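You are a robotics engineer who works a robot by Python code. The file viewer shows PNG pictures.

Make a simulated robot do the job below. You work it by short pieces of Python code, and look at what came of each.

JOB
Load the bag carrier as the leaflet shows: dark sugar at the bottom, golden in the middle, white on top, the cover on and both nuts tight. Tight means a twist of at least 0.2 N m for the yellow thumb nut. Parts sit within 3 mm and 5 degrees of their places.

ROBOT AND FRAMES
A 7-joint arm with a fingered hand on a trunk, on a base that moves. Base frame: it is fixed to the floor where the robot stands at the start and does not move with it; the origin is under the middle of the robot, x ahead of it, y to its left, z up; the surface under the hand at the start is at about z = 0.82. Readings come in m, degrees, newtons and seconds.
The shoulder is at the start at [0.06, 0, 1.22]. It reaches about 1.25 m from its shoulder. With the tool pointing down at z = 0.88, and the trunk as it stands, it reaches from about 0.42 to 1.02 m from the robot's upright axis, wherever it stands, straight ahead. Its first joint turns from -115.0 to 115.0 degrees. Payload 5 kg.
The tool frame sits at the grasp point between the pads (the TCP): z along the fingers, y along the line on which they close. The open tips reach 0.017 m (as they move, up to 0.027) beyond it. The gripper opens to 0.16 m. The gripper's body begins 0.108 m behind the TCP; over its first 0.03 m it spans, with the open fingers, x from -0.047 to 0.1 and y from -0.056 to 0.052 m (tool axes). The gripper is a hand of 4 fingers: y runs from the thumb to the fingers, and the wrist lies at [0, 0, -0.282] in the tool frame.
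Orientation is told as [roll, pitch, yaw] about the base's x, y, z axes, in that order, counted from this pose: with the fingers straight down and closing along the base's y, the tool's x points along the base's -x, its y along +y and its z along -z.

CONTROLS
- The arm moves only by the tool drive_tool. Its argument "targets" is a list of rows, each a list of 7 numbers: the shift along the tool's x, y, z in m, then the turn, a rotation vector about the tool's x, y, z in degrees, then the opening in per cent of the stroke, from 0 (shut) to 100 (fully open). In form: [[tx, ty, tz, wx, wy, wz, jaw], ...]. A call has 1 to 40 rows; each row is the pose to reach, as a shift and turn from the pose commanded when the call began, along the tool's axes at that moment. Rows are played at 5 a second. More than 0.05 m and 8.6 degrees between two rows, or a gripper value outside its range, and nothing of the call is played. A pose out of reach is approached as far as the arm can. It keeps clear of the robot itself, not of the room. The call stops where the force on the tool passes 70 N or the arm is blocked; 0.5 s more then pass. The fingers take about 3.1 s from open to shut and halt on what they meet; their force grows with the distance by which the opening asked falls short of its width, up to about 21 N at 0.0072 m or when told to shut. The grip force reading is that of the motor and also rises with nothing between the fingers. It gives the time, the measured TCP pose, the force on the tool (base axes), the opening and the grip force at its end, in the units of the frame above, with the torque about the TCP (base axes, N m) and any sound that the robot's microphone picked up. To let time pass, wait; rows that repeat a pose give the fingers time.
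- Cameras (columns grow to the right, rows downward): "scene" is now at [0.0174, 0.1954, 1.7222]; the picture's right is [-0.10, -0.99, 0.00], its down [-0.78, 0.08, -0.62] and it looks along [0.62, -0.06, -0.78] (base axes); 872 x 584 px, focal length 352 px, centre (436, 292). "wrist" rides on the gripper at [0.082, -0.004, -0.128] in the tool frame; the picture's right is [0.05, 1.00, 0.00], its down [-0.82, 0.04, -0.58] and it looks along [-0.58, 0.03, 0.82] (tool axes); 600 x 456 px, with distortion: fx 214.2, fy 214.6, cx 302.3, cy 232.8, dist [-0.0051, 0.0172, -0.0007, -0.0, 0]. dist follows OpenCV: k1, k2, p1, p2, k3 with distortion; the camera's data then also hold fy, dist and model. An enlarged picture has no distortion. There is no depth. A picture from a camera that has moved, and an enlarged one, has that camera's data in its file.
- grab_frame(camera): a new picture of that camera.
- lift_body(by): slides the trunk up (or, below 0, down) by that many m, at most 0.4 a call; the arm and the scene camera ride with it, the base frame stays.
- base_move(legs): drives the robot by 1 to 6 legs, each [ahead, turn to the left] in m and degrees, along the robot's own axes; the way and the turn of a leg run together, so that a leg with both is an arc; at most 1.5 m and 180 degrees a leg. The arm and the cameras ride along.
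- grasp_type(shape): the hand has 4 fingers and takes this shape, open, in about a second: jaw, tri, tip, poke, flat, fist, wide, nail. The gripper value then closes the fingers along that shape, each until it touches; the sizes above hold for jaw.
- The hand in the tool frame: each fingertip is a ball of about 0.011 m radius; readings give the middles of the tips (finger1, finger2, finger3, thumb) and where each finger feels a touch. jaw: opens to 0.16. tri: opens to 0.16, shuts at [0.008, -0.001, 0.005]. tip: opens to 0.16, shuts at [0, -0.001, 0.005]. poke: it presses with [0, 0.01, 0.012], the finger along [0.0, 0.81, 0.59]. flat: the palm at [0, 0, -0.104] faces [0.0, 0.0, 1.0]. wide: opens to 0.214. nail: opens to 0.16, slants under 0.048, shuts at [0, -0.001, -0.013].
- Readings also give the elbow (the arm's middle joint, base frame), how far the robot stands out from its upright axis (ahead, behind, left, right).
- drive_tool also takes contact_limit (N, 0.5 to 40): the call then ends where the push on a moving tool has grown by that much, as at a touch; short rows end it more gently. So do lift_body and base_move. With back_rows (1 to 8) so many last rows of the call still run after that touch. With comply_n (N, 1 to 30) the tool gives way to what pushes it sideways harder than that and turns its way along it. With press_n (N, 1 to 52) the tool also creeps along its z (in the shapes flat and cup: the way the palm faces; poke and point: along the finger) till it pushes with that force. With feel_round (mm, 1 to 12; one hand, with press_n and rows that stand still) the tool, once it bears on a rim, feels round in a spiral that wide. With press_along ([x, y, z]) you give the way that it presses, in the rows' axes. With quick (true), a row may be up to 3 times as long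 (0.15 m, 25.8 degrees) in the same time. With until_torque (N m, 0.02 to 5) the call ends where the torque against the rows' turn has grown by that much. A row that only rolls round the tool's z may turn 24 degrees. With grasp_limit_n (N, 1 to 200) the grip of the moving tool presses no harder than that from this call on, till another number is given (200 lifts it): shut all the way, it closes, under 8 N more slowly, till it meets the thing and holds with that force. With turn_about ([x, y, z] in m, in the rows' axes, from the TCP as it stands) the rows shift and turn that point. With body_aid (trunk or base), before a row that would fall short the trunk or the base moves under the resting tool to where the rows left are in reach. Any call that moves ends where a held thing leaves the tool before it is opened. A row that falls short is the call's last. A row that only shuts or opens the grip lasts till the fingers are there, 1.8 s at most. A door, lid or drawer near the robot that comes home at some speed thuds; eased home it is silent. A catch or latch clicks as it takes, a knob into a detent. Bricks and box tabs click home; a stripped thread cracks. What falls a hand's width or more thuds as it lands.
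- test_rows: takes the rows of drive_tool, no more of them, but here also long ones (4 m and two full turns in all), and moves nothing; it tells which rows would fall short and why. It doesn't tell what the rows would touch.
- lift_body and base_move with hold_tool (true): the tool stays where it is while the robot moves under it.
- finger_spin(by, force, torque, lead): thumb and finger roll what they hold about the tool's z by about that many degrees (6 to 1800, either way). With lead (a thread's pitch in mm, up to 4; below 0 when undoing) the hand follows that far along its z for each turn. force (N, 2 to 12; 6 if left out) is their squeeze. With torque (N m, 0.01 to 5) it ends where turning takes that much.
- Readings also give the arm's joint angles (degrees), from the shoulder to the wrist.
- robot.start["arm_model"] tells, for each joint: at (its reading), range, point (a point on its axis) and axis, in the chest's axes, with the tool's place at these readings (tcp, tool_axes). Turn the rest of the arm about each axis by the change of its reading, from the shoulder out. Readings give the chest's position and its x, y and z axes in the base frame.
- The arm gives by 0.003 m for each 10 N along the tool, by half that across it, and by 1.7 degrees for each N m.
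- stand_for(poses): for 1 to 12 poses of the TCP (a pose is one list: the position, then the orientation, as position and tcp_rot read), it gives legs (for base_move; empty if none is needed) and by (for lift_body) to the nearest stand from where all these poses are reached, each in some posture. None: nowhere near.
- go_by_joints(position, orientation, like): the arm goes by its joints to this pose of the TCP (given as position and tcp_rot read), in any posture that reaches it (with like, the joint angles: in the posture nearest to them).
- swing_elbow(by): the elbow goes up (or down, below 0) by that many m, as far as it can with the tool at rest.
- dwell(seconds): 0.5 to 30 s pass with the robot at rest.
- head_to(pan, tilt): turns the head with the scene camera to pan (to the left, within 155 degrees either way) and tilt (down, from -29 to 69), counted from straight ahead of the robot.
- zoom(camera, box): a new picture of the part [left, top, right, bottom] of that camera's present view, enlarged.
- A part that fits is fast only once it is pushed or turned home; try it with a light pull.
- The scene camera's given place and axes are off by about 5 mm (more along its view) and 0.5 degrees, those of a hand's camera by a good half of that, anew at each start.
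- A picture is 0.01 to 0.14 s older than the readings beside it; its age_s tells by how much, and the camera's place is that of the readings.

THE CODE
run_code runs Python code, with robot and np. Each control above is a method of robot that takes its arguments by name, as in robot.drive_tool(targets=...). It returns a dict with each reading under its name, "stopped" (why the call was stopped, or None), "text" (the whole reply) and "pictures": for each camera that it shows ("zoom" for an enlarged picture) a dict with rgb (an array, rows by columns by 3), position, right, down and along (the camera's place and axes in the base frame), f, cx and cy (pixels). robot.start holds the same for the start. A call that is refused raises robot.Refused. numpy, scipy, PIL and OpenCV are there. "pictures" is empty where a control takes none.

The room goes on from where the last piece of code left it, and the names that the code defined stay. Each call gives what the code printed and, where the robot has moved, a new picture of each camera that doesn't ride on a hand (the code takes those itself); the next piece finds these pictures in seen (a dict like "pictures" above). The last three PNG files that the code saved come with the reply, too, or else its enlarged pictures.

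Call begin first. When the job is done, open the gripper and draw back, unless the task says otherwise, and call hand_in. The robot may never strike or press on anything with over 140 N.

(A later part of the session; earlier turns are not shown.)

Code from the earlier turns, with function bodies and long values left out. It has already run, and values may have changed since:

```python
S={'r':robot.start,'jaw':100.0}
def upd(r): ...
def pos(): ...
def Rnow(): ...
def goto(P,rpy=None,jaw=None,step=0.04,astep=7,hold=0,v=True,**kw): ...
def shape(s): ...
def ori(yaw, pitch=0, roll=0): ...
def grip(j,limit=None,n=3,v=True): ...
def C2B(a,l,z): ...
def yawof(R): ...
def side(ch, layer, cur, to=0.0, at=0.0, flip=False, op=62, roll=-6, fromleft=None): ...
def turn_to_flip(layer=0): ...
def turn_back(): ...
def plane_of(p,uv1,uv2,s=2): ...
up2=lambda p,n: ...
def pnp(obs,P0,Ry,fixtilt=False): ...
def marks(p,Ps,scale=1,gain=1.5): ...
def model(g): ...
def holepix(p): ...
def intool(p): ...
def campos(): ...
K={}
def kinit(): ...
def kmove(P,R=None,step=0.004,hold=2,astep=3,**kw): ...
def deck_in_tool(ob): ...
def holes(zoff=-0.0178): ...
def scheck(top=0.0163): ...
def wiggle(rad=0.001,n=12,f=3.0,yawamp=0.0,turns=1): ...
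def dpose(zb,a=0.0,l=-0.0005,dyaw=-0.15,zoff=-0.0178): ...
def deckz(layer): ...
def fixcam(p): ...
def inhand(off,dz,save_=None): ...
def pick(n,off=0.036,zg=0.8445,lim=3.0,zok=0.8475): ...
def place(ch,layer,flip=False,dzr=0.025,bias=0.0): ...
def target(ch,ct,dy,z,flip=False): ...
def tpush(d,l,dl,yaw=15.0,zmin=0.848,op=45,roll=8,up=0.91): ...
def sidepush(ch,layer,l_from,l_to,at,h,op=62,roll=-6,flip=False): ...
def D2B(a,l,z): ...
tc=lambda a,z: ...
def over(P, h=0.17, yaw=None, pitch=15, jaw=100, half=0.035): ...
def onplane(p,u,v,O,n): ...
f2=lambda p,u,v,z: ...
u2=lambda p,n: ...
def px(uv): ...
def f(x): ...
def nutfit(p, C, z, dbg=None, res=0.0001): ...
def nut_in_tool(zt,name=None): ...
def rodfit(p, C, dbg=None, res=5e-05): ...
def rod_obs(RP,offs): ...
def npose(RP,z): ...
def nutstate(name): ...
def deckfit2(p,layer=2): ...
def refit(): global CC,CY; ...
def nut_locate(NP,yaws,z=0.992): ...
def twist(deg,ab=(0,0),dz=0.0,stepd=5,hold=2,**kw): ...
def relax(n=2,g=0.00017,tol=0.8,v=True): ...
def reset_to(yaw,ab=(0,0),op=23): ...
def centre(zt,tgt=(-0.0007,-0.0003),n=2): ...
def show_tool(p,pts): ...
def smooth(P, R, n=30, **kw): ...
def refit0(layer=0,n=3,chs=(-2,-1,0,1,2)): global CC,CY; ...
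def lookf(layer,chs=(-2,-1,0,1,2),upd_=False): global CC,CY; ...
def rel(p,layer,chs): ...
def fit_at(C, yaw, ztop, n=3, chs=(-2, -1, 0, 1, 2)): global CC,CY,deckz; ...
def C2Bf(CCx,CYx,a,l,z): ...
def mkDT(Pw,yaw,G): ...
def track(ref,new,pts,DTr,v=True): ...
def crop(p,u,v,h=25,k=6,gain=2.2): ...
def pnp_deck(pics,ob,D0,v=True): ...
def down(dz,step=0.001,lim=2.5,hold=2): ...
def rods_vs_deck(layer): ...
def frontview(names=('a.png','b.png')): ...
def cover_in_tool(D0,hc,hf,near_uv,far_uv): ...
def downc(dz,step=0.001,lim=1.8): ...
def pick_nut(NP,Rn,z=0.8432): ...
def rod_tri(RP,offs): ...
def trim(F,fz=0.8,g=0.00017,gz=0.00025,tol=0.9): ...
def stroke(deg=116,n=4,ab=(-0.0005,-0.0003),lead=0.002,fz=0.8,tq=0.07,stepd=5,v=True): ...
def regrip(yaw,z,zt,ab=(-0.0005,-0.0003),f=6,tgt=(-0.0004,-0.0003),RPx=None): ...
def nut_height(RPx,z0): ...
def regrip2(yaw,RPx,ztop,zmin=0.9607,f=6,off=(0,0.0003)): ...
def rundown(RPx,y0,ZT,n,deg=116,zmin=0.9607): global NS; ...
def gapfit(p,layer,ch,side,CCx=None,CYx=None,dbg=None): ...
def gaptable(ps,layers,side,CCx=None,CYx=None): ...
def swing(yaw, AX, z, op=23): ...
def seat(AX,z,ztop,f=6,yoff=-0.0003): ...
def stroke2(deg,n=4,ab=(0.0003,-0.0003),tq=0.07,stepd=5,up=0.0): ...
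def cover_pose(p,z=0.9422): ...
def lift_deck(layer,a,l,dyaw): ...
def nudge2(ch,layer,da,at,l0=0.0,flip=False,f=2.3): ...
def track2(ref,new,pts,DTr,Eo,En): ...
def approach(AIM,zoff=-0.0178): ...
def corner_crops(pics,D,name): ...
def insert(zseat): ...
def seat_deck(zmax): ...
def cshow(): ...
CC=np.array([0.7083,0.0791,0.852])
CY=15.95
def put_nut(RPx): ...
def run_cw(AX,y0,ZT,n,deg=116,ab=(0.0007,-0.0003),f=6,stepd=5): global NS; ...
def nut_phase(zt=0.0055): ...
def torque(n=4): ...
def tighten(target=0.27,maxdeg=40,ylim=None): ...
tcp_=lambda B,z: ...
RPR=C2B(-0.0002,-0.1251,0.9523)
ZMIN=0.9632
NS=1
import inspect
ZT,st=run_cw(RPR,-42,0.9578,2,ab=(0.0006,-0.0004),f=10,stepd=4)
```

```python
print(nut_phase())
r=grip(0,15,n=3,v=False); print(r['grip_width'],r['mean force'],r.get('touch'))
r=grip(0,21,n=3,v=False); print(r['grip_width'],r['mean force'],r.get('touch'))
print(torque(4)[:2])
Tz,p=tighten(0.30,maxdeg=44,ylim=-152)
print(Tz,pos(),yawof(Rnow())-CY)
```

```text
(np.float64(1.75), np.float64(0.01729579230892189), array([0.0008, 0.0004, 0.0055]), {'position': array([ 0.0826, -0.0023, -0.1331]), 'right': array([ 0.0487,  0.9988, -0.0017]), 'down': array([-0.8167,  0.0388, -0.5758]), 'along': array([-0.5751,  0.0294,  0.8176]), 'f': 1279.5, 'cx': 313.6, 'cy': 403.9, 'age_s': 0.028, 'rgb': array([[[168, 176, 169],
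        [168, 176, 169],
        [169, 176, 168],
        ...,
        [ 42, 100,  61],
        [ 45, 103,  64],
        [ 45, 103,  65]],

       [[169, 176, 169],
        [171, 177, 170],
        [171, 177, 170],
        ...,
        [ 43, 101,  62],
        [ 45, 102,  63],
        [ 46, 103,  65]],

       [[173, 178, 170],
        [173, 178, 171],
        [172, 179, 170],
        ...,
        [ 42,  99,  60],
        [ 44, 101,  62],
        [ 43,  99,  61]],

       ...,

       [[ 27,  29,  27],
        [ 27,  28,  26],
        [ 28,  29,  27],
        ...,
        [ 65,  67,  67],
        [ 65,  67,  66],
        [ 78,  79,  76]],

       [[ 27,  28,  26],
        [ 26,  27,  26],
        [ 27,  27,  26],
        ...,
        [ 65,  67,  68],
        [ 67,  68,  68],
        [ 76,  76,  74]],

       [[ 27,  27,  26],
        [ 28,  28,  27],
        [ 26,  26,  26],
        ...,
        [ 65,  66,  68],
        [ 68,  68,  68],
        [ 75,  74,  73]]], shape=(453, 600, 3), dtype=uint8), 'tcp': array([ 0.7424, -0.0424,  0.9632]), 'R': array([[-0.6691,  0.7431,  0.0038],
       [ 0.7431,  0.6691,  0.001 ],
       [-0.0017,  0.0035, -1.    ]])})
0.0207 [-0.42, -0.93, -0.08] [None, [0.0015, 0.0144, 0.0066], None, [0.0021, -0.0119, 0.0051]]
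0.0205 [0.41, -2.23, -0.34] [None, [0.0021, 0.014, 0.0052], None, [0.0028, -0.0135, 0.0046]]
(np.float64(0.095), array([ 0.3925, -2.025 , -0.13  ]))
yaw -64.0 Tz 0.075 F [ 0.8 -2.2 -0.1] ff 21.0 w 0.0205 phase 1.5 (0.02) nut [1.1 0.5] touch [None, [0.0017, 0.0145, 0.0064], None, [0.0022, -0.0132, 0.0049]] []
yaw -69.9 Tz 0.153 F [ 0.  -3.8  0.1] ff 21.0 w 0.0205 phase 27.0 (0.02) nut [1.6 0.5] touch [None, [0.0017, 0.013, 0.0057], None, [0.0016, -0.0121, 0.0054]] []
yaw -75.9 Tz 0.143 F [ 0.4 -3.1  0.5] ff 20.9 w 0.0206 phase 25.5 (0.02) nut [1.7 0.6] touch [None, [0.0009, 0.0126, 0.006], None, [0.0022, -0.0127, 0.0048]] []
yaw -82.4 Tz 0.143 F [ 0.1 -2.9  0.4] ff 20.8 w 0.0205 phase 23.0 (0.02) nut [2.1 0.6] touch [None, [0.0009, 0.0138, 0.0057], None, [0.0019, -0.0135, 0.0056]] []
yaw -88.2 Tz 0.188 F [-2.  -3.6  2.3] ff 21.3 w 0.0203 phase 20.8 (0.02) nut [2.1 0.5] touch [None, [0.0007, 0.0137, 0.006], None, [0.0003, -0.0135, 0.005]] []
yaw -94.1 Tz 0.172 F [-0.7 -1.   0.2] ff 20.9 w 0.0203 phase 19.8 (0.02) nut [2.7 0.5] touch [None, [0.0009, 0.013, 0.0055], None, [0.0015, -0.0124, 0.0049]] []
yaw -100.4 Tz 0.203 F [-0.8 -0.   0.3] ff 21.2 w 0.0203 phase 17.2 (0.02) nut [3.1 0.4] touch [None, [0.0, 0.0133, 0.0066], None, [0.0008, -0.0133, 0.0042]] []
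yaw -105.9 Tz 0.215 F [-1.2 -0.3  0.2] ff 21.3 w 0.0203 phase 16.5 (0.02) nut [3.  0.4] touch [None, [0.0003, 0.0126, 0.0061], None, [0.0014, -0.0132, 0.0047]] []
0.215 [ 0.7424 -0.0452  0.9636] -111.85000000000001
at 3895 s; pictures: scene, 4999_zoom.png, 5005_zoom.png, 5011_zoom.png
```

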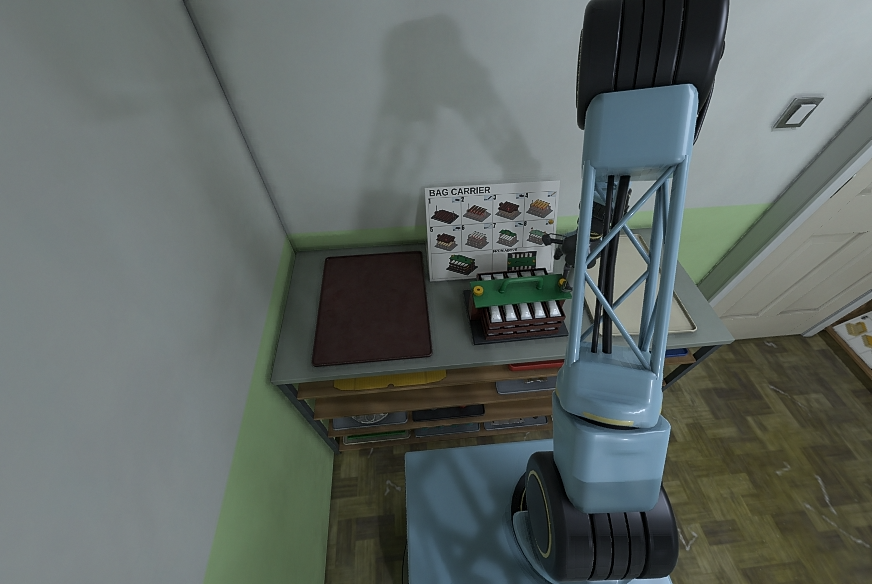

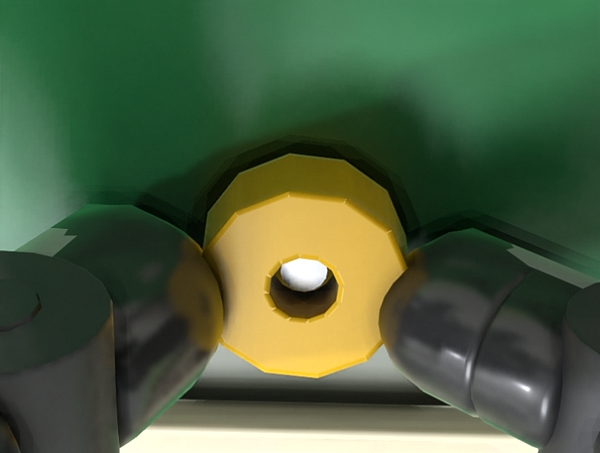

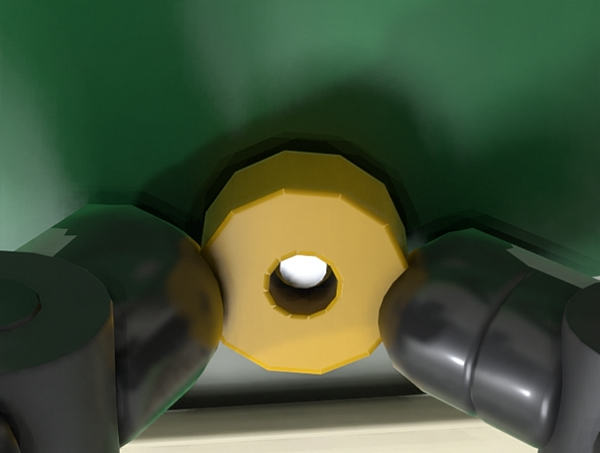

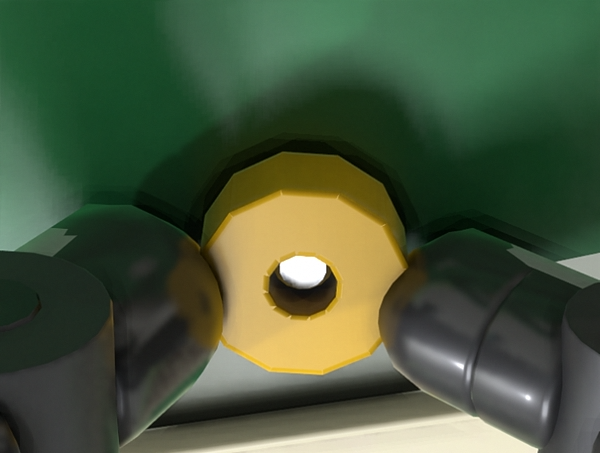

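```python
print(torque(6)[:2])
rows=[[0,0,0,0,0,-0.5*j,0] for j in (1,2,3,3)]
r=upd(robot.drive_tool(targets=rows,turn_about=[0.0015,-0.0003,0.0])); print(r['wrist_torque'],r['wrist_force'])
r=grip(0,10,n=2,v=False); print(r['wrist_torque'],r['wrist_force'])
r=grip(23,6,n=2,v=False)
swing(CY-60,RPR,ZMIN); h=seat(RPR,ZMIN,0.9571,f=10)
r=grip(0,15,n=3,v=False); print(r['grip_width'],r['mean force'],r.get('touch'))
r=grip(0,21,n=3,v=False); print(r['grip_width'],r['mean force'],r.get('touch'))
print(torque(4)[:2], nut_phase()[:3])
```

```text
(np.float64(0.225), array([-1.995 , -0.575 ,  0.3833]))
[-0.02, 0.07, 0.14] [-3.4, 0.3, 0.2]
[-0.01, 0.07, 0.15] [-2.6, 0.2, 0.8]
nut in tool [ 0.5021 -0.9463  6.0566] bore 8.55 q 0.95
  TCP [  -0.4 -125.4  963.3] top 956.5 w 0.0223 [None, [0.0013, 0.0125, 0.0063], None, [0.0019, -0.0134, 0.0049]] [0.49, -0.14, 0.15]
0.0217 [1.06, -0.64, 0.05] [None, [0.0009, 0.0127, 0.0058], None, [0.0025, -0.0134, 0.0049]]
0.0217 [1.25, -0.94, -0.14] [None, [0.0016, 0.0135, 0.0057], None, [0.0022, -0.0126, 0.0049]]
(np.float64(0.0425), array([ 1.4975, -0.915 , -0.0175])) (np.float64(3.75), np.float64(0.015945751334583896), array([0.0006, 0.0003, 0.0055]))
at 3914 s; pictures: scene, 5034_zoom.png, 5035_zoom.png, 5045_zoom.png
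```

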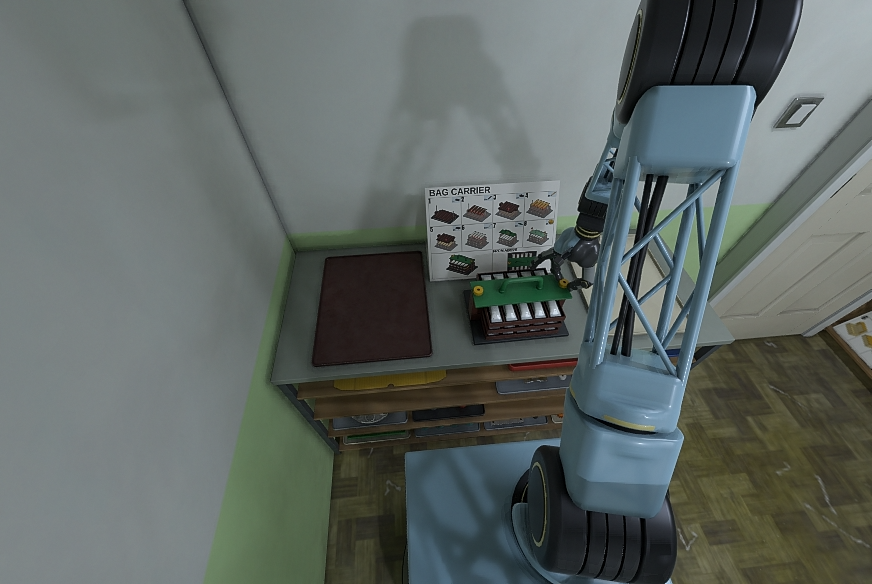

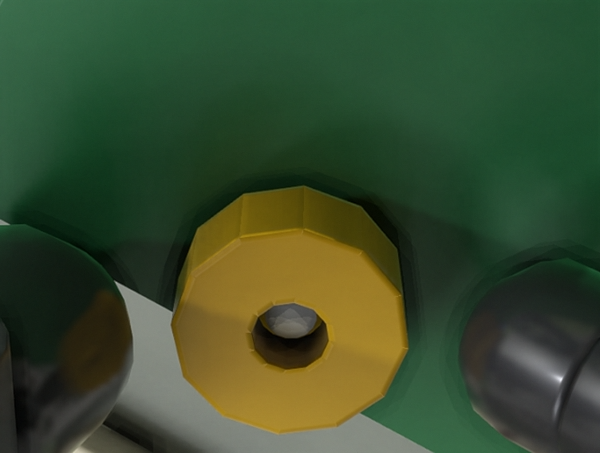

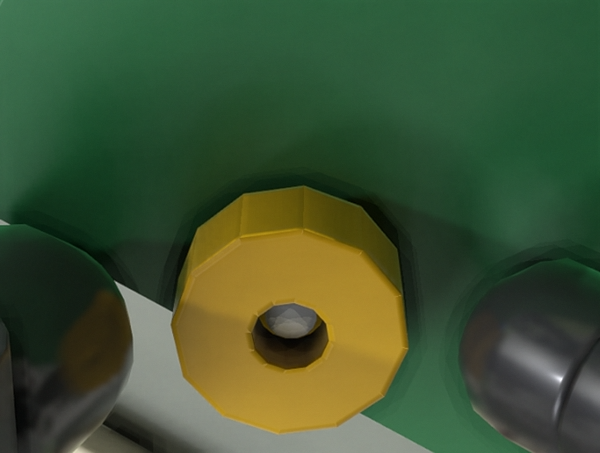

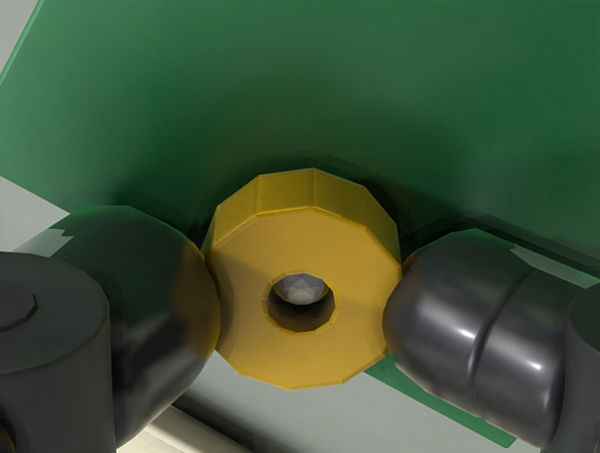

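```python
Tz,p=tighten(0.32,maxdeg=56,ylim=-152)
print(Tz,pos(),yawof(Rnow())-CY)
print(torque(8)[:2], nut_phase()[:3])
```

```text
yaw -59.9 Tz 0.028 F [ 1.2 -1.2  0. ] ff 21.9 w 0.0217 phase 4.0 (0.02) nut [0.6 0.3] touch [None, [0.0016, 0.0142, 0.0055], None, [0.0012, -0.0133, 0.0051]] []
yaw -65.8 Tz 0.105 F [ 2.8 -0.8  0.5] ff 20.9 w 0.0216 phase 28.2 (0.01) nut [1.1 0.7] touch [None, [0.0018, 0.0142, 0.0066], None, [0.0013, -0.0136, 0.0044]] []
yaw -72.0 Tz 0.168 F [ 0.7 -3.7  0.6] ff 20.9 w 0.0212 phase 22.5 (0.02) nut [1.4 0.6] touch [None, [0.0009, 0.0128, 0.0062], None, [0.001, -0.013, 0.0049]] []
yaw -77.5 Tz 0.175 F [ 0.6 -2.7  0.7] ff 20.8 w 0.0212 phase 17.0 (0.01) nut [2.  0.5] touch [None, [-0.0006, 0.0132, 0.0062], None, [0.0006, -0.0134, 0.0052]] []
yaw -83.5 Tz 0.245 F [-0.5 -0.5  0.7] ff 21.0 w 0.0211 phase 13.0 (0.01) nut [1.5 0.3] touch [None, [-0.0004, 0.013, 0.006], None, [0.0004, -0.0129, 0.005]] []
yaw -89.9 Tz 0.205 F [-3.3 -1.3  0.2] ff 21.0 w 0.0211 phase 10.0 (0.02) nut [ 2.2 -0. ] touch [None, [0.0006, 0.0138, 0.0053], None, [0.0012, -0.0128, 0.005]] []
yaw -95.9 Tz 0.085 F [-0.2 -5.   0. ] ff 20.9 w 0.0208 phase 2.8 (0.23) nut [ 4.4 -0.2] touch [None, [0.0014, 0.0115, 0.0062], None, [0.0018, -0.0131, 0.0065]] []
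yaw -101.9 Tz 0.170 F [-0.4 -5.3  0.3] ff 20.5 w 0.0207 phase 26.5 (0.31) nut [ 5.5 -0.1] touch [None, [0.002, 0.0118, 0.0063], None, [0.0031, -0.0138, 0.0057]] []
0.17 [ 0.7413 -0.0466  0.963 ] -101.85000000000002
(np.float64(0.16625), array([-0.1525, -5.4175,  0.3913])) (np.float64(26.75), np.float64(0.30813347125810003), array([ 0.0055, -0.0001,  0.0055]))
at 3940 s; pictures: scene, 5087_zoom.png, 5093_zoom.png, 5102_zoom.png
```

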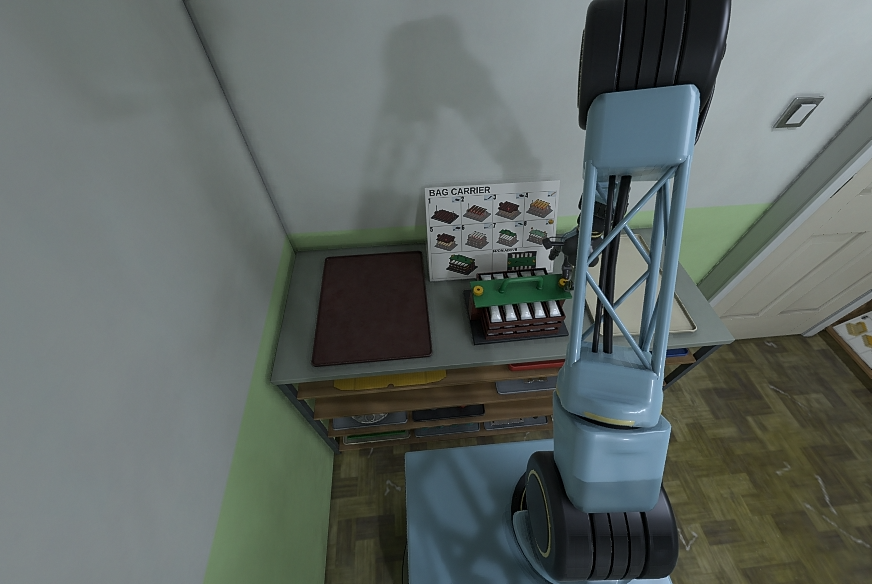

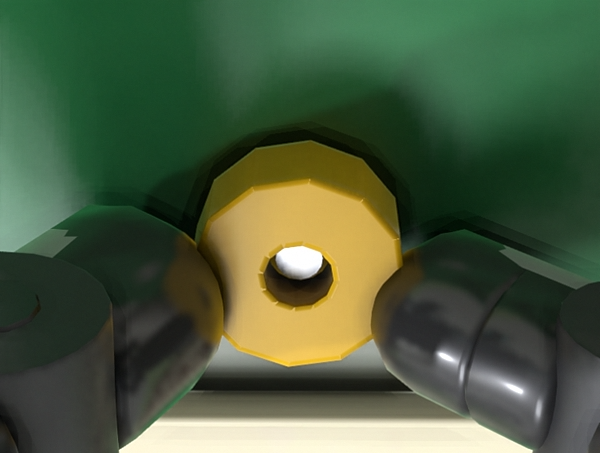

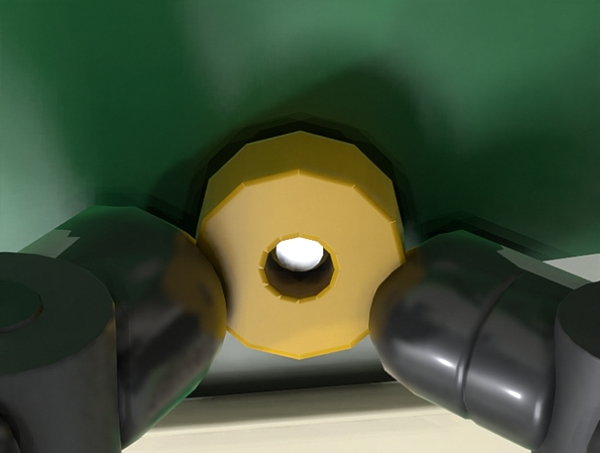

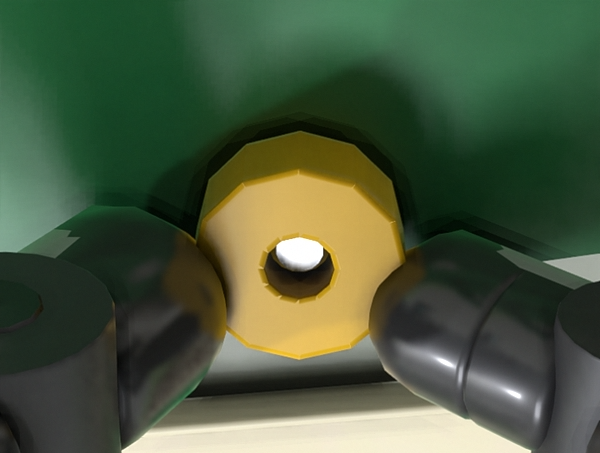

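```python
r=grip(0,12,n=2,v=False); print(r['wrist_torque'],r['mean force'])
r=grip(0,6,n=2,v=False); print(r['wrist_torque'],r['mean force'])
r=grip(23,6,n=2,v=False); print(r['wrist_torque'],r['mean force'],r['grip_width'])
while S['r']['grip_width']<23*0.0016-0.003: grip(23,n=1,v=False)
print(nut_phase()[:3], yawof(Rnow())-CY)
swing(CY-60,RPR,ZMIN)
kmove([*RPR[:2],ZMIN+0.006],step=0.002,hold=1); r=kmove([*RPR[:2],ZMIN+0.002],step=0.002,hold=1,contact_limit=2); print(r['stopped'])
r=kmove([*RPR[:2],ZMIN],step=0.001,hold=2,contact_limit=2); print(r['stopped'],r.get('touch'))
print(nut_phase()[:3], yawof(Rnow())-CY, torque(6)[:2])
import dis
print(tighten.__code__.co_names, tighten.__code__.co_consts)
```

```text
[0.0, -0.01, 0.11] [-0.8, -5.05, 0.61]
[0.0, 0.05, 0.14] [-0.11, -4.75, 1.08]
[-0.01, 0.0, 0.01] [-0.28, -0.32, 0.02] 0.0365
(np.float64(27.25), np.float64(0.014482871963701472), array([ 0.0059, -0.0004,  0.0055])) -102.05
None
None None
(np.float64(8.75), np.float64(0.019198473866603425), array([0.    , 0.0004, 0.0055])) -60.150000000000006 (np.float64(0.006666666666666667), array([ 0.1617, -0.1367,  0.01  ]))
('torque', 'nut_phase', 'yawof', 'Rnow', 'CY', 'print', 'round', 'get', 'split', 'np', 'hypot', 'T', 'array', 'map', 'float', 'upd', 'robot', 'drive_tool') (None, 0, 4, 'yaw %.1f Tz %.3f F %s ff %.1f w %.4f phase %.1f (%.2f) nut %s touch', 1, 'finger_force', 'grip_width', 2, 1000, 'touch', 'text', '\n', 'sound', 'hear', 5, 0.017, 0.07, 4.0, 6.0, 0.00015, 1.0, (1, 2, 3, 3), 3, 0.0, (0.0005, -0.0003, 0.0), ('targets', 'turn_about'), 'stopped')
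at 3954 s; pictures: scene, 5107_zoom.png, 5119_zoom.png
```

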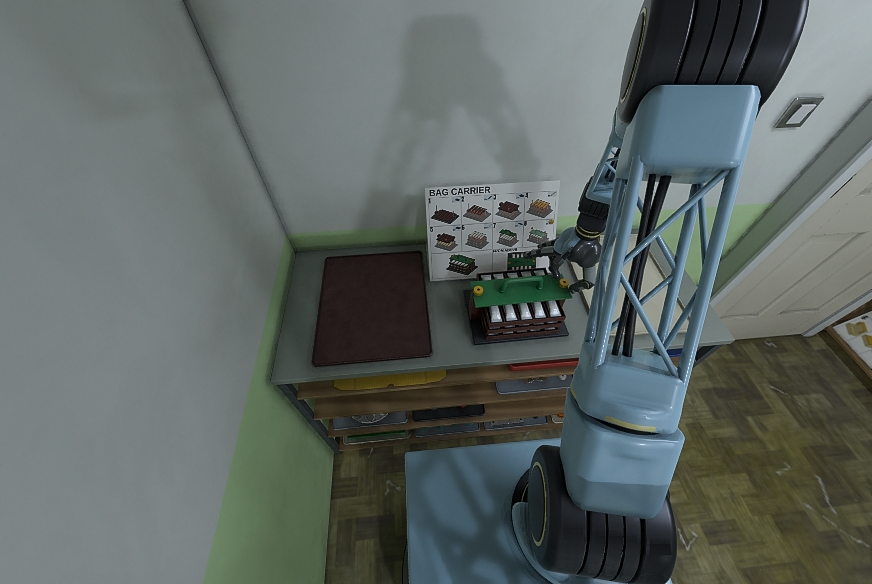

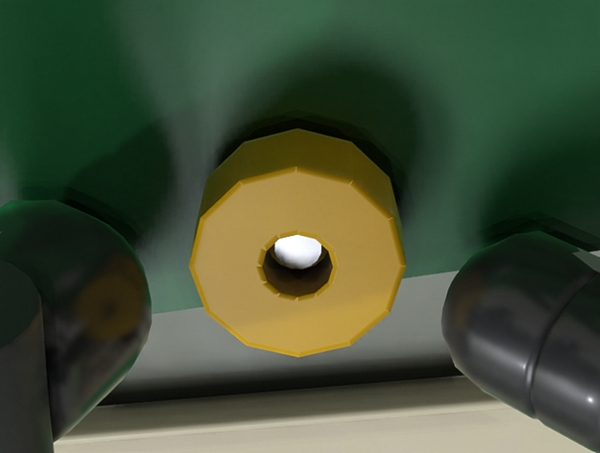

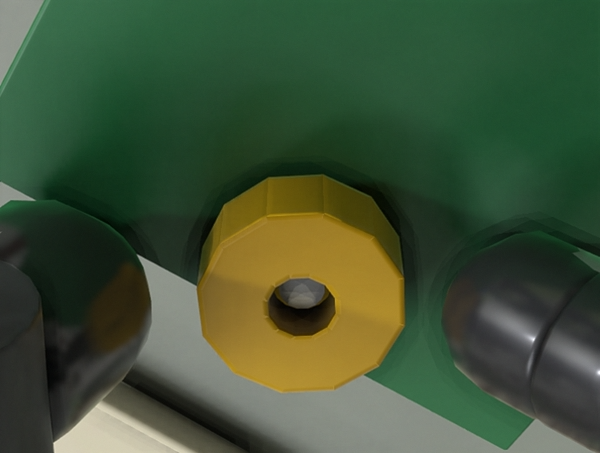

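```python
def tighten2(target,maxdeg,ylim=-152,xt=-0.0003):
    done=0; best=0
    while True:
        Tz,F,r=torque(4); ph,q,c,p=nut_phase(); y=yawof(Rnow())-CY; Ft=Rnow().T@F
        Tn=Tz+(c[0]*Ft[1]-c[1]*Ft[0])   # torque about the nut axis (tool z is down)
        print('yaw %.1f Tz %.3f Tn %.3f Ft %s w %.4f phase %.1f abs %.1f (%.2f) nut %s'%(y,Tz,Tn,np.round(Ft,1),r['grip_width'],ph,(ph-y)%30,q,np.round(c[:2]*1000,1)), [None if t is None else np.round(np.array(t)*1000,1).tolist() for t in (r.get('touch') or [])][1::2])
        best=max(best,Tn)
        if Tn>=target or done>=maxdeg or y<ylim or np.hypot(F[0],F[1])>5 or abs(c[0])>0.0035: return Tn,best
        dx=np.clip(0.35*(c[0]-xt),-0.0004,0.0004) if abs(Ft[0])<3.5 else 0.0001*Ft[0]
        dy=0.00015*Ft[1] if abs(Ft[1])>1 else 0
        dz=0.00015*Ft[2] if abs(Ft[2])>1 else 0
        rows=[[float(dx*j/3),float(dy*j/3),float(dz*j/3),0,0,float(4.0*j/3),0.0] for j in (1,2,3,3)]
        r=upd(robot.drive_tool(targets=rows,turn_about=[float(c[0]),float(c[1]),0.0])); done+=4
        if r['stopped']: print(r['stopped']); return Tn,best
kinit(); kmove(K['P']+K['R']@np.array([0.0007,0.0004,0]),step=0.002,hold=1)
for f in (10,15,21):
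    r=grip(0,f,n=3,v=False); print(r['grip_width'],r['mean force'],r.get('touch'))
print(tighten2(0.30,44))
```

```text
0.0227 [-0.42, -0.27, 0.29] [None, [-0.0008, 0.0145, 0.0063], None, [0.0008, -0.0139, 0.0048]]
0.0225 [-0.31, -0.73, -0.21] [None, [-0.0011, 0.0129, 0.0055], None, [0.001, -0.0131, 0.0059]]
0.0218 [-0.12, -0.49, 0.21] [None, [-0.0014, 0.013, 0.0057], None, [0.0017, -0.0133, 0.0042]]
yaw -60.0 Tz 0.065 Tn 0.066 Ft [-0.1 -0.5  0.1] w 0.0218 phase 9.2 abs 9.2 (0.01) nut [-1.5  0.6] [[-1.4, 12.5, 5.8], [0.9, -13.0, 6.8]]
yaw -63.6 Tz 0.167 Tn 0.170 Ft [ 2.  -3.   0.1] w 0.0218 phase 6.0 abs 9.6 (0.02) nut [-1.2  0.5] [[-1.7, 13.7, 5.8], [0.9, -13.1, 6.0]]
yaw -67.8 Tz 0.230 Tn 0.235 Ft [ 2.2 -3.5 -0.4] w 0.0219 phase 2.5 abs 10.2 (0.02) nut [-1.7  0.5] [[-2.3, 13.8, 6.1], [0.2, -13.1, 6.2]]
yaw -71.5 Tz 0.235 Tn 0.231 Ft [ 3.2  1.2 -0.6] w 0.0218 phase 28.5 abs 10.0 (0.01) nut [-1.4  0.7] [[-0.1, 14.7, 5.6], [-1.3, -12.4, 5.9]]
yaw -75.9 Tz 0.097 Tn 0.096 Ft [ 0.4 -2.6 -1.2] w 0.0222 phase 23.8 abs 9.7 (0.02) nut [0.6 0.5] [[0.5, 13.9, 5.8], [0.0, -12.1, 6.3]]
yaw -79.7 Tz 0.085 Tn 0.086 Ft [-1.5 -1.1 -2. ] w 0.0218 phase 20.0 abs 9.7 (0.02) nut [-0.1  0.5] [[1.1, 12.7, 6.5], [-0.8, -12.5, 6.3]]
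yaw -83.8 Tz 0.155 Tn 0.156 Ft [-0.6 -0.9 -3.4] w 0.0218 phase 16.0 abs 9.8 (0.02) nut [-0.3  0.6] [[0.4, 13.2, 5.3], [-0.6, -13.0, 6.0]]
yaw -87.7 Tz 0.207 Tn 0.207 Ft [ 1.1  0.4 -4. ] w 0.0216 phase 12.5 abs 10.2 (0.01) nut [0.1 0.8] [[0.5, 14.3, 7.6], [0.3, -12.4, 7.8]]
yaw -92.0 Tz 0.092 Tn 0.088 Ft [ -0.2   4.2 -11.7] w 0.0177 phase 9.0 abs 11.0 (0.66) nut [-1.4  9.1] [[-2.3, 12.4, 14.6], [1.1, -14.2, 14.3]]
yaw -95.8 Tz 0.255 Tn 0.257 Ft [-0.5  2.1 -8.2] w 0.0163 phase 11.5 abs 17.2 (0.85) nut [-1.   8.6] [[-1.0, 11.3, 15.4], [1.0, -15.2, 13.6]]
yaw -99.4 Tz 0.193 Tn 0.201 Ft [-0.6  3.6 -5.4] w 0.0162 phase 6.0 abs 15.4 (0.67) nut [ 2.7 -2. ] [[-0.9, 12.5, 14.7], [0.1, -15.4, 15.2]]
yaw -104.0 Tz 0.210 Tn 0.214 Ft [-0.5  1.9 -7.6] w 0.0159 phase 5.0 abs 19.0 (0.64) nut [ 2.9 -2.4] [[-0.1, 10.9, 14.8], [-0.9, -14.7, 14.9]]
(np.float64(0.21419017160407852), np.float64(0.2570712366027831))
at 3992 s; pictures: scene, 5191_zoom.png, 5197_zoom.png, 5203_zoom.png
```

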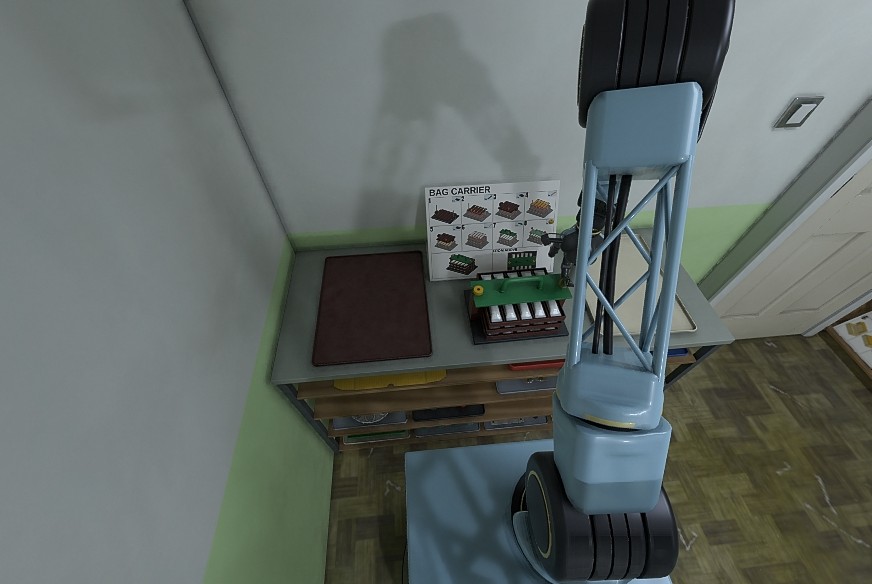

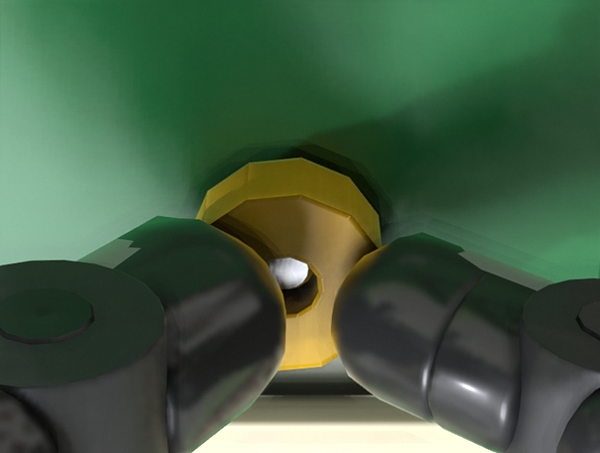

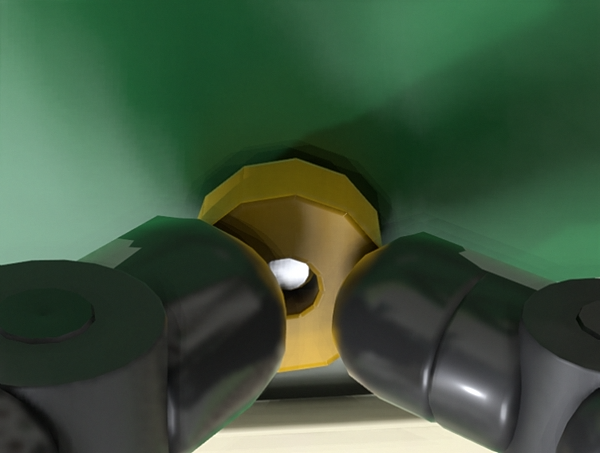

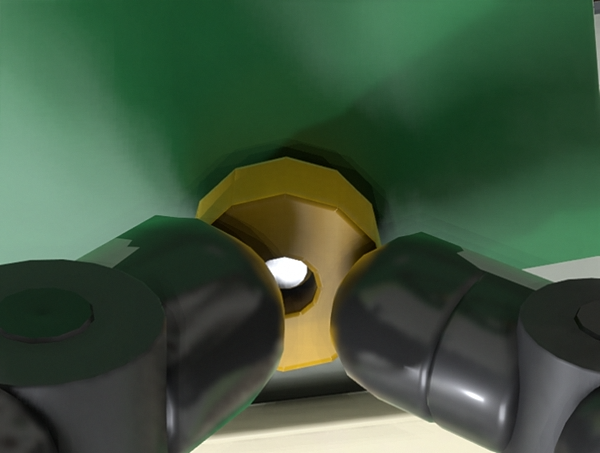

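```python
print(pos())
r=grip(0,12,n=2,v=False); print(r['wrist_torque'],r['mean force'])
r=grip(0,6,n=2,v=False); print(r['wrist_torque'],r['mean force'])
r=grip(23,6,n=2,v=False); print(r['wrist_torque'],r['mean force'],r['grip_width'])
while S['r']['grip_width']<23*0.0016-0.003: grip(23,n=1,v=False)
print(pos(),S['r']['mean force'])
swing(CY-60,RPR,ZMIN)
kmove([*RPR[:2],ZMIN+0.006],step=0.002,hold=1); r=kmove([*RPR[:2],ZMIN+0.002],step=0.002,hold=1,contact_limit=2); print(r['stopped'])
r=kmove([*RPR[:2],ZMIN],step=0.001,hold=2,contact_limit=2); print(r['stopped'],r.get('touch'))
print(nut_phase()[:3], yawof(Rnow())-CY, torque(8)[:2], pos())
```

```text
[ 0.744  -0.0399  0.9719]
[-0.01, 0.01, 0.14] [1.62, -0.63, 7.34]
[-0.04, 0.06, 0.05] [1.52, -0.75, 7.16]
[0.0, -0.01, 0.0] [0.61, 0.05, 1.0] 0.0375
[ 0.7438 -0.0401  0.9718] [0.61, 0.05, 1.0]
None
None None
(np.float64(12.0), np.float64(0.01487145971104619), array([ 0.0011, -0.0001,  0.0055])) -59.95 (np.float64(0.0125), array([0.0987, 0.1   , 0.    ])) [ 0.7421 -0.041   0.9641]
at 4004 s; pictures: scene, 5219_zoom.png
```

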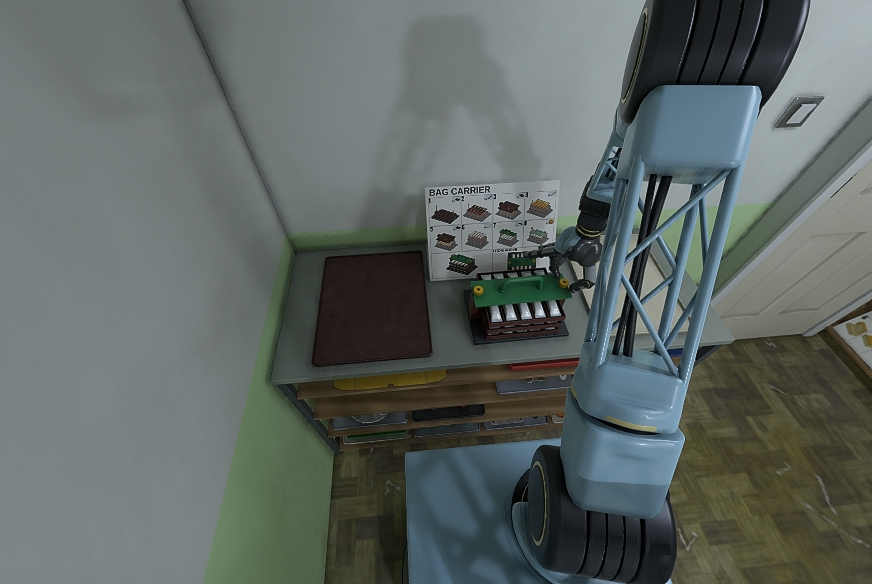

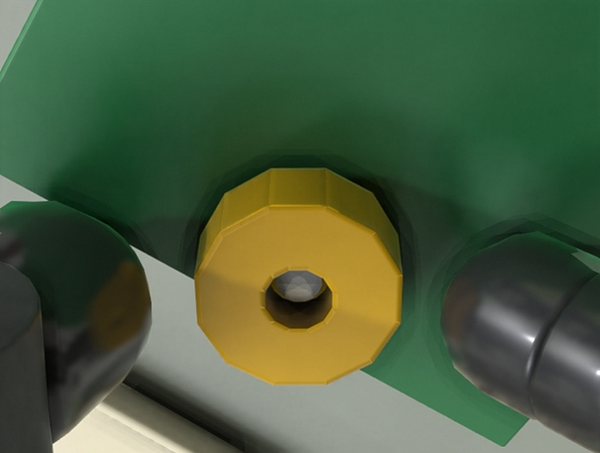

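```python
kinit()
c=nut_phase()[2]
r=kmove(np.r_[(K['P']+K['R']@np.array([c[0]+0.0003,c[1]+0.0002,0]))[:2],0.9620],step=0.0007,hold=2,contact_limit=2); print(r['stopped'],pos(),r.get('touch'),r.get('mean force'))
for f in (10,15,21):
    r=grip(0,f,n=3,v=False); print(r['grip_width'],r['mean force'],r.get('touch'))
def rep():
    Tz,F,r=torque(6); ph,q,c,p=nut_phase(); y=yawof(Rnow())-CY; Ft=Rnow().T@F
    Tn=Tz+(c[0]*Ft[1]-c[1]*Ft[0])
    print('yaw %.1f z %.1f Tz %.3f Tn %.3f Ft %s w %.4f phase %.1f abs %.1f (%.2f) nut %s'%(y,pos()[2]*1000,Tz,Tn,np.round(Ft,1),r['grip_width'],ph,(ph-y)%30,q,np.round(c[:2]*1000,1)), [None if t is None else np.round(np.array(t)*1000,1).tolist() for t in (r.get('touch') or [])][1::2])
    return Tn,c,Ft
Tn,c,Ft=rep()
for k in range(2):
    rows=[[0,0,0,0,0,2.0*j,0.0] for j in (1,2,3,4,5,6,6)]
    r=upd(robot.drive_tool(targets=rows,turn_about=[float(c[0]),float(c[1]),0.0],until_torque=0.3)); print(r['stopped'],r['wrist_torque'])
    Tn,c,Ft=rep()
    if Tn>0.29 or np.hypot(Ft[0],Ft[1])>5 or abs(c[0])>0.003: break
```

```text
None [ 0.7414 -0.0413  0.9614] None [0.21, -0.08, 0.06]
0.0235 [-0.04, -0.93, -0.18] [None, [0.0002, 0.0132, 0.0052], None, [0.0018, -0.0131, 0.0042]]
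0.0227 [-0.35, -2.32, -0.02] [None, [0.0002, 0.0124, 0.0056], None, [0.0015, -0.0132, 0.0036]]
0.0229 [-0.56, -2.54, -0.36] [None, [0.0005, 0.013, 0.0044], None, [0.0011, -0.0128, 0.0041]]
yaw -60.0 z 960.9 Tz 0.042 Tn 0.047 Ft [-1.3 -2.3  0. ] w 0.0229 phase 12.2 abs 12.2 (0.01) nut [-2.2  0. ] [[-0.1, 12.7, 4.6], [0.7, -12.4, 4.1]]
None [0.04, -0.03, 0.26]
yaw -71.5 z 961.1 Tz 0.260 Tn 0.264 Ft [-2.2 -1.5 -0. ] w 0.0229 phase 6.8 abs 18.2 (0.02) nut [-2.1  0.2] [[-1.2, 12.8, 4.5], [0.9, -13.0, 4.6]]
None [0.02, -0.03, 0.31]
yaw -82.9 z 961.1 Tz 0.302 Tn 0.308 Ft [-1.  -3.2 -0. ] w 0.0229 phase 4.5 abs 27.4 (0.02) nut [-2.1  0.1] [[-1.6, 12.7, 5.1], [1.5, -14.0, 3.6]]
at 4022 s; pictures: scene, 5242_zoom.png, 5250_zoom.png, 5258_zoom.png
```

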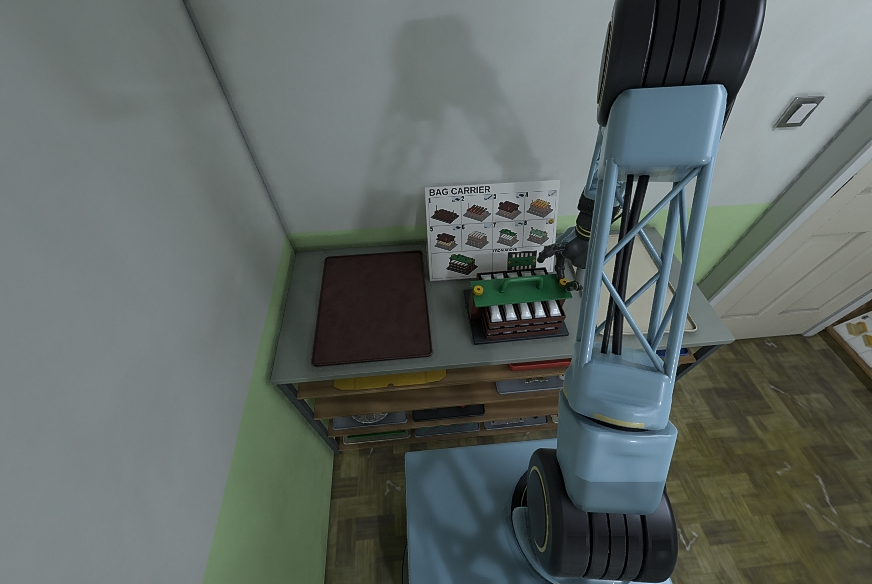

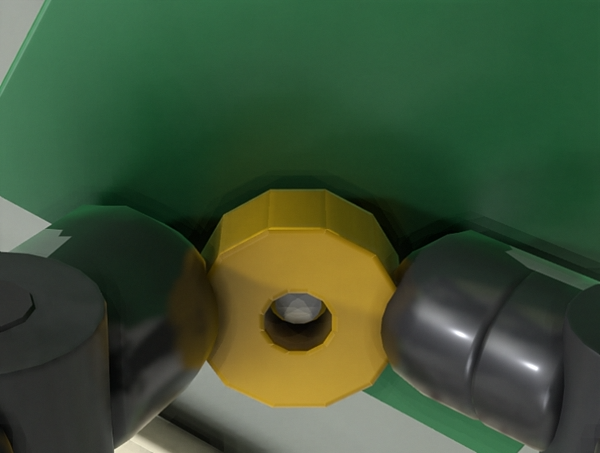

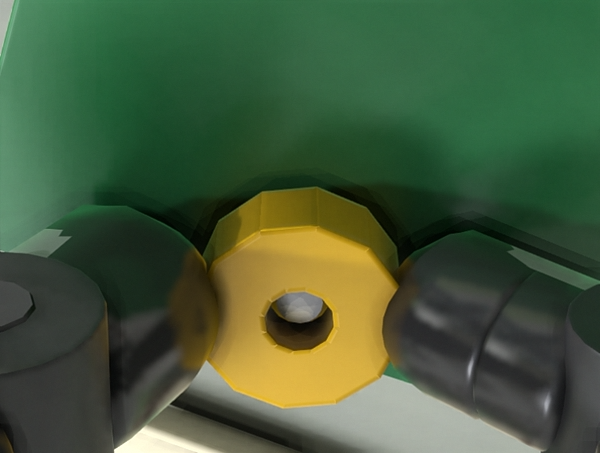

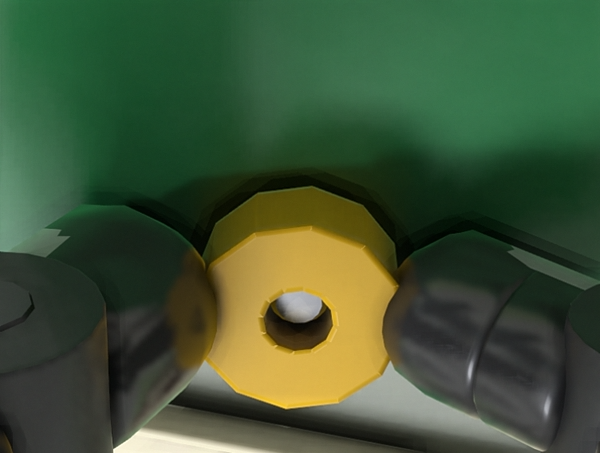

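```python
rows=[[0,0,0,0,0,-0.5*j,0] for j in (1,2,3,3)]
r=upd(robot.drive_tool(targets=rows,turn_about=[float(c[0]),float(c[1]),0.0])); print(r['wrist_torque'],r['wrist_force'])
r=grip(0,10,n=2,v=False); print(r['wrist_torque'],r['mean force'])
r=upd(robot.drive_tool(targets=[[0,0,-0.0007,0,0,0,18.0],[0,0,-0.0015,0,0,0,23.0],[0,0,-0.002,0,0,0,23.0],[0,0,-0.002,0,0,0,23.0]],grasp_limit_n=6)); S['jaw']=23
print(r['wrist_torque'],r['mean force'],r['grip_width'])
while S['r']['grip_width']<23*0.0016-0.003: grip(23,n=1,v=False)
rep()
kinit(); r=kmove([*K['P'][:2],K['P'][2]+0.018],step=0.003,hold=0,contact_limit=3); print(r['stopped'],pos())
if not r['stopped']:
    r=kmove([*K['P'][:2],1.04],step=0.01,hold=1,contact_limit=3); print(r['stopped'],pos())
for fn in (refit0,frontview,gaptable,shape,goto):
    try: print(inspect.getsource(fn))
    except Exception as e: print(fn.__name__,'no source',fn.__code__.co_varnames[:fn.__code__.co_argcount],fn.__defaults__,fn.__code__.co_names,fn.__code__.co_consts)
```

```text
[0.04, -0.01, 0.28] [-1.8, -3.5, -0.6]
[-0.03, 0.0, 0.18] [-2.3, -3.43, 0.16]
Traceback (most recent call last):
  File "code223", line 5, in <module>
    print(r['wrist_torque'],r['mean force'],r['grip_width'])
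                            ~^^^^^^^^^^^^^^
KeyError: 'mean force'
at 4025 s; pictures: scene
```

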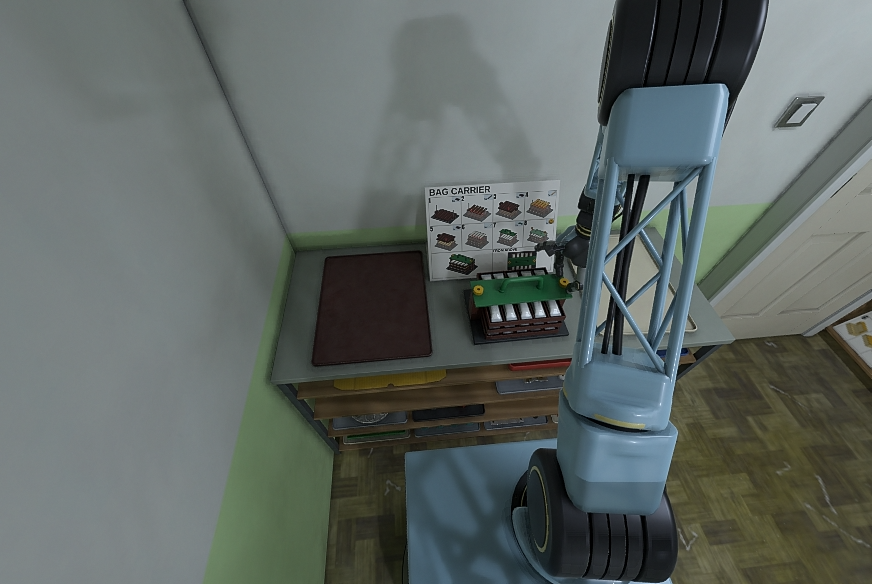

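```python
print(S['r']['grip_width'],S['r']['wrist_force'],S['r']['stopped'])
while S['r']['grip_width']<23*0.0016-0.003: grip(23,n=1,v=False)
rep()
kinit(); r=kmove([*K['P'][:2],K['P'][2]+0.018],step=0.003,hold=0,contact_limit=3); print(r['stopped'],pos())
if not r['stopped']:
    r=kmove([*K['P'][:2],1.04],step=0.01,hold=1,contact_limit=3); print(r['stopped'],pos())
```

```text
0.0361 [0.4, -0.1, -0.1] None
yaw -82.5 z 963.8 Tz -0.003 Tn -0.003 Ft [ 0.1 -0.1 -0. ] w 0.0361 phase 4.2 abs 26.8 (0.02) nut [-0.8 -0.5] []
None [ 0.7425 -0.0387  0.9821]
None [ 0.7409 -0.0391  1.0409]
at 4033 s; pictures: scene, 5270_zoom.png
```

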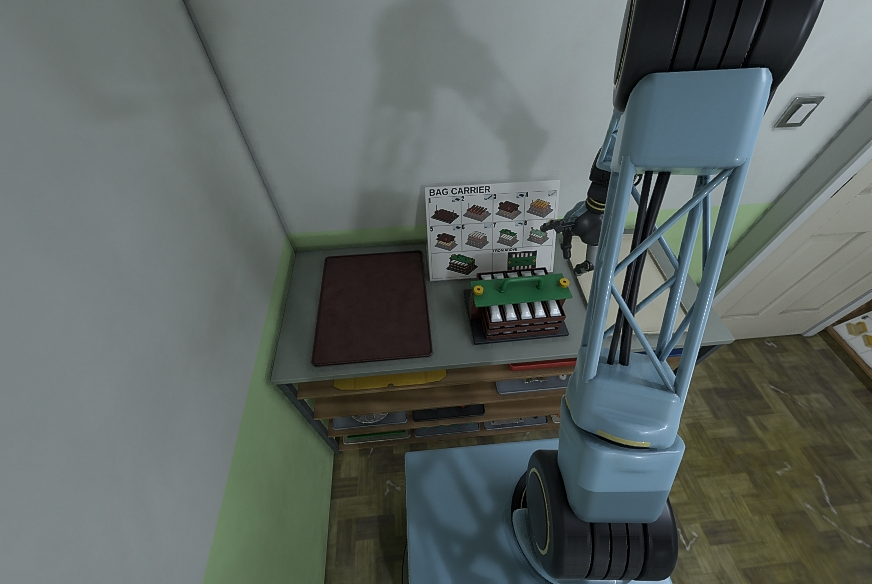

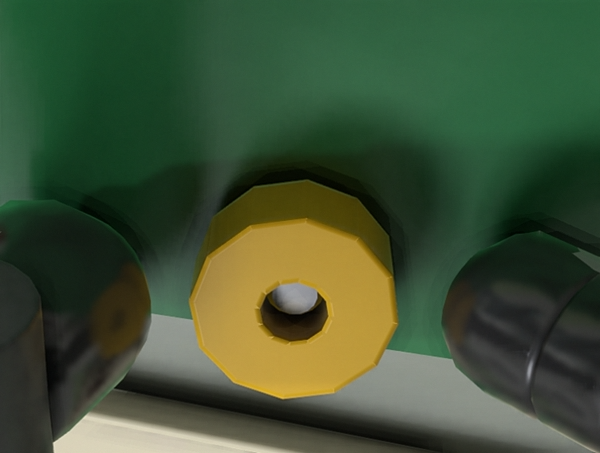

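```python
goto([*pos()[:2],1.11],step=0.02,hold=1,v=False)
goto(C2B(-0.01,-0.10,1.11),ori(CY),astep=6,hold=2,v=False)
print(pos(),yawof(Rnow())-CY)
shape('jaw')
CC0,CY0=CC.copy(),CY
p,E=refit0(2)
print((CC-CC0)*1000,CY-CY0)
```

```text
[ 0.7264 -0.0206  1.1094] 0.14999999999999858
deck: along -0.1 across 0.4 yaw 0.07 inner 179.4 x 209.5
deck: along -0.0 across 0.0 yaw 0.00 inner 179.4 x 209.5
deck: along -0.0 across -0.0 yaw -0.00 inner 179.4 x 209.5
  channel -2 vs deck: along 0.0 across 0.7 yaw -0.60  (0.7)
  channel -1 vs deck: along 0.2 across 1.1 yaw -1.48  (1.1)
  channel  0 vs deck: along -0.4 across 0.4 yaw -0.18  (0.6)
  channel  1 vs deck: along 0.5 across 1.4 yaw 0.24  (1.4)
  channel  2 vs deck: along 0.2 across -0.7 yaw -1.37  (0.7)
[0.708  0.0795 0.852 ] 16.02021341416759 moved 0.023784730731296794 -4.982930211596045
[-0.2546  0.3666 -0.    ] 0.07021341416758986
at 4042 s; pictures: scene, c.png
```

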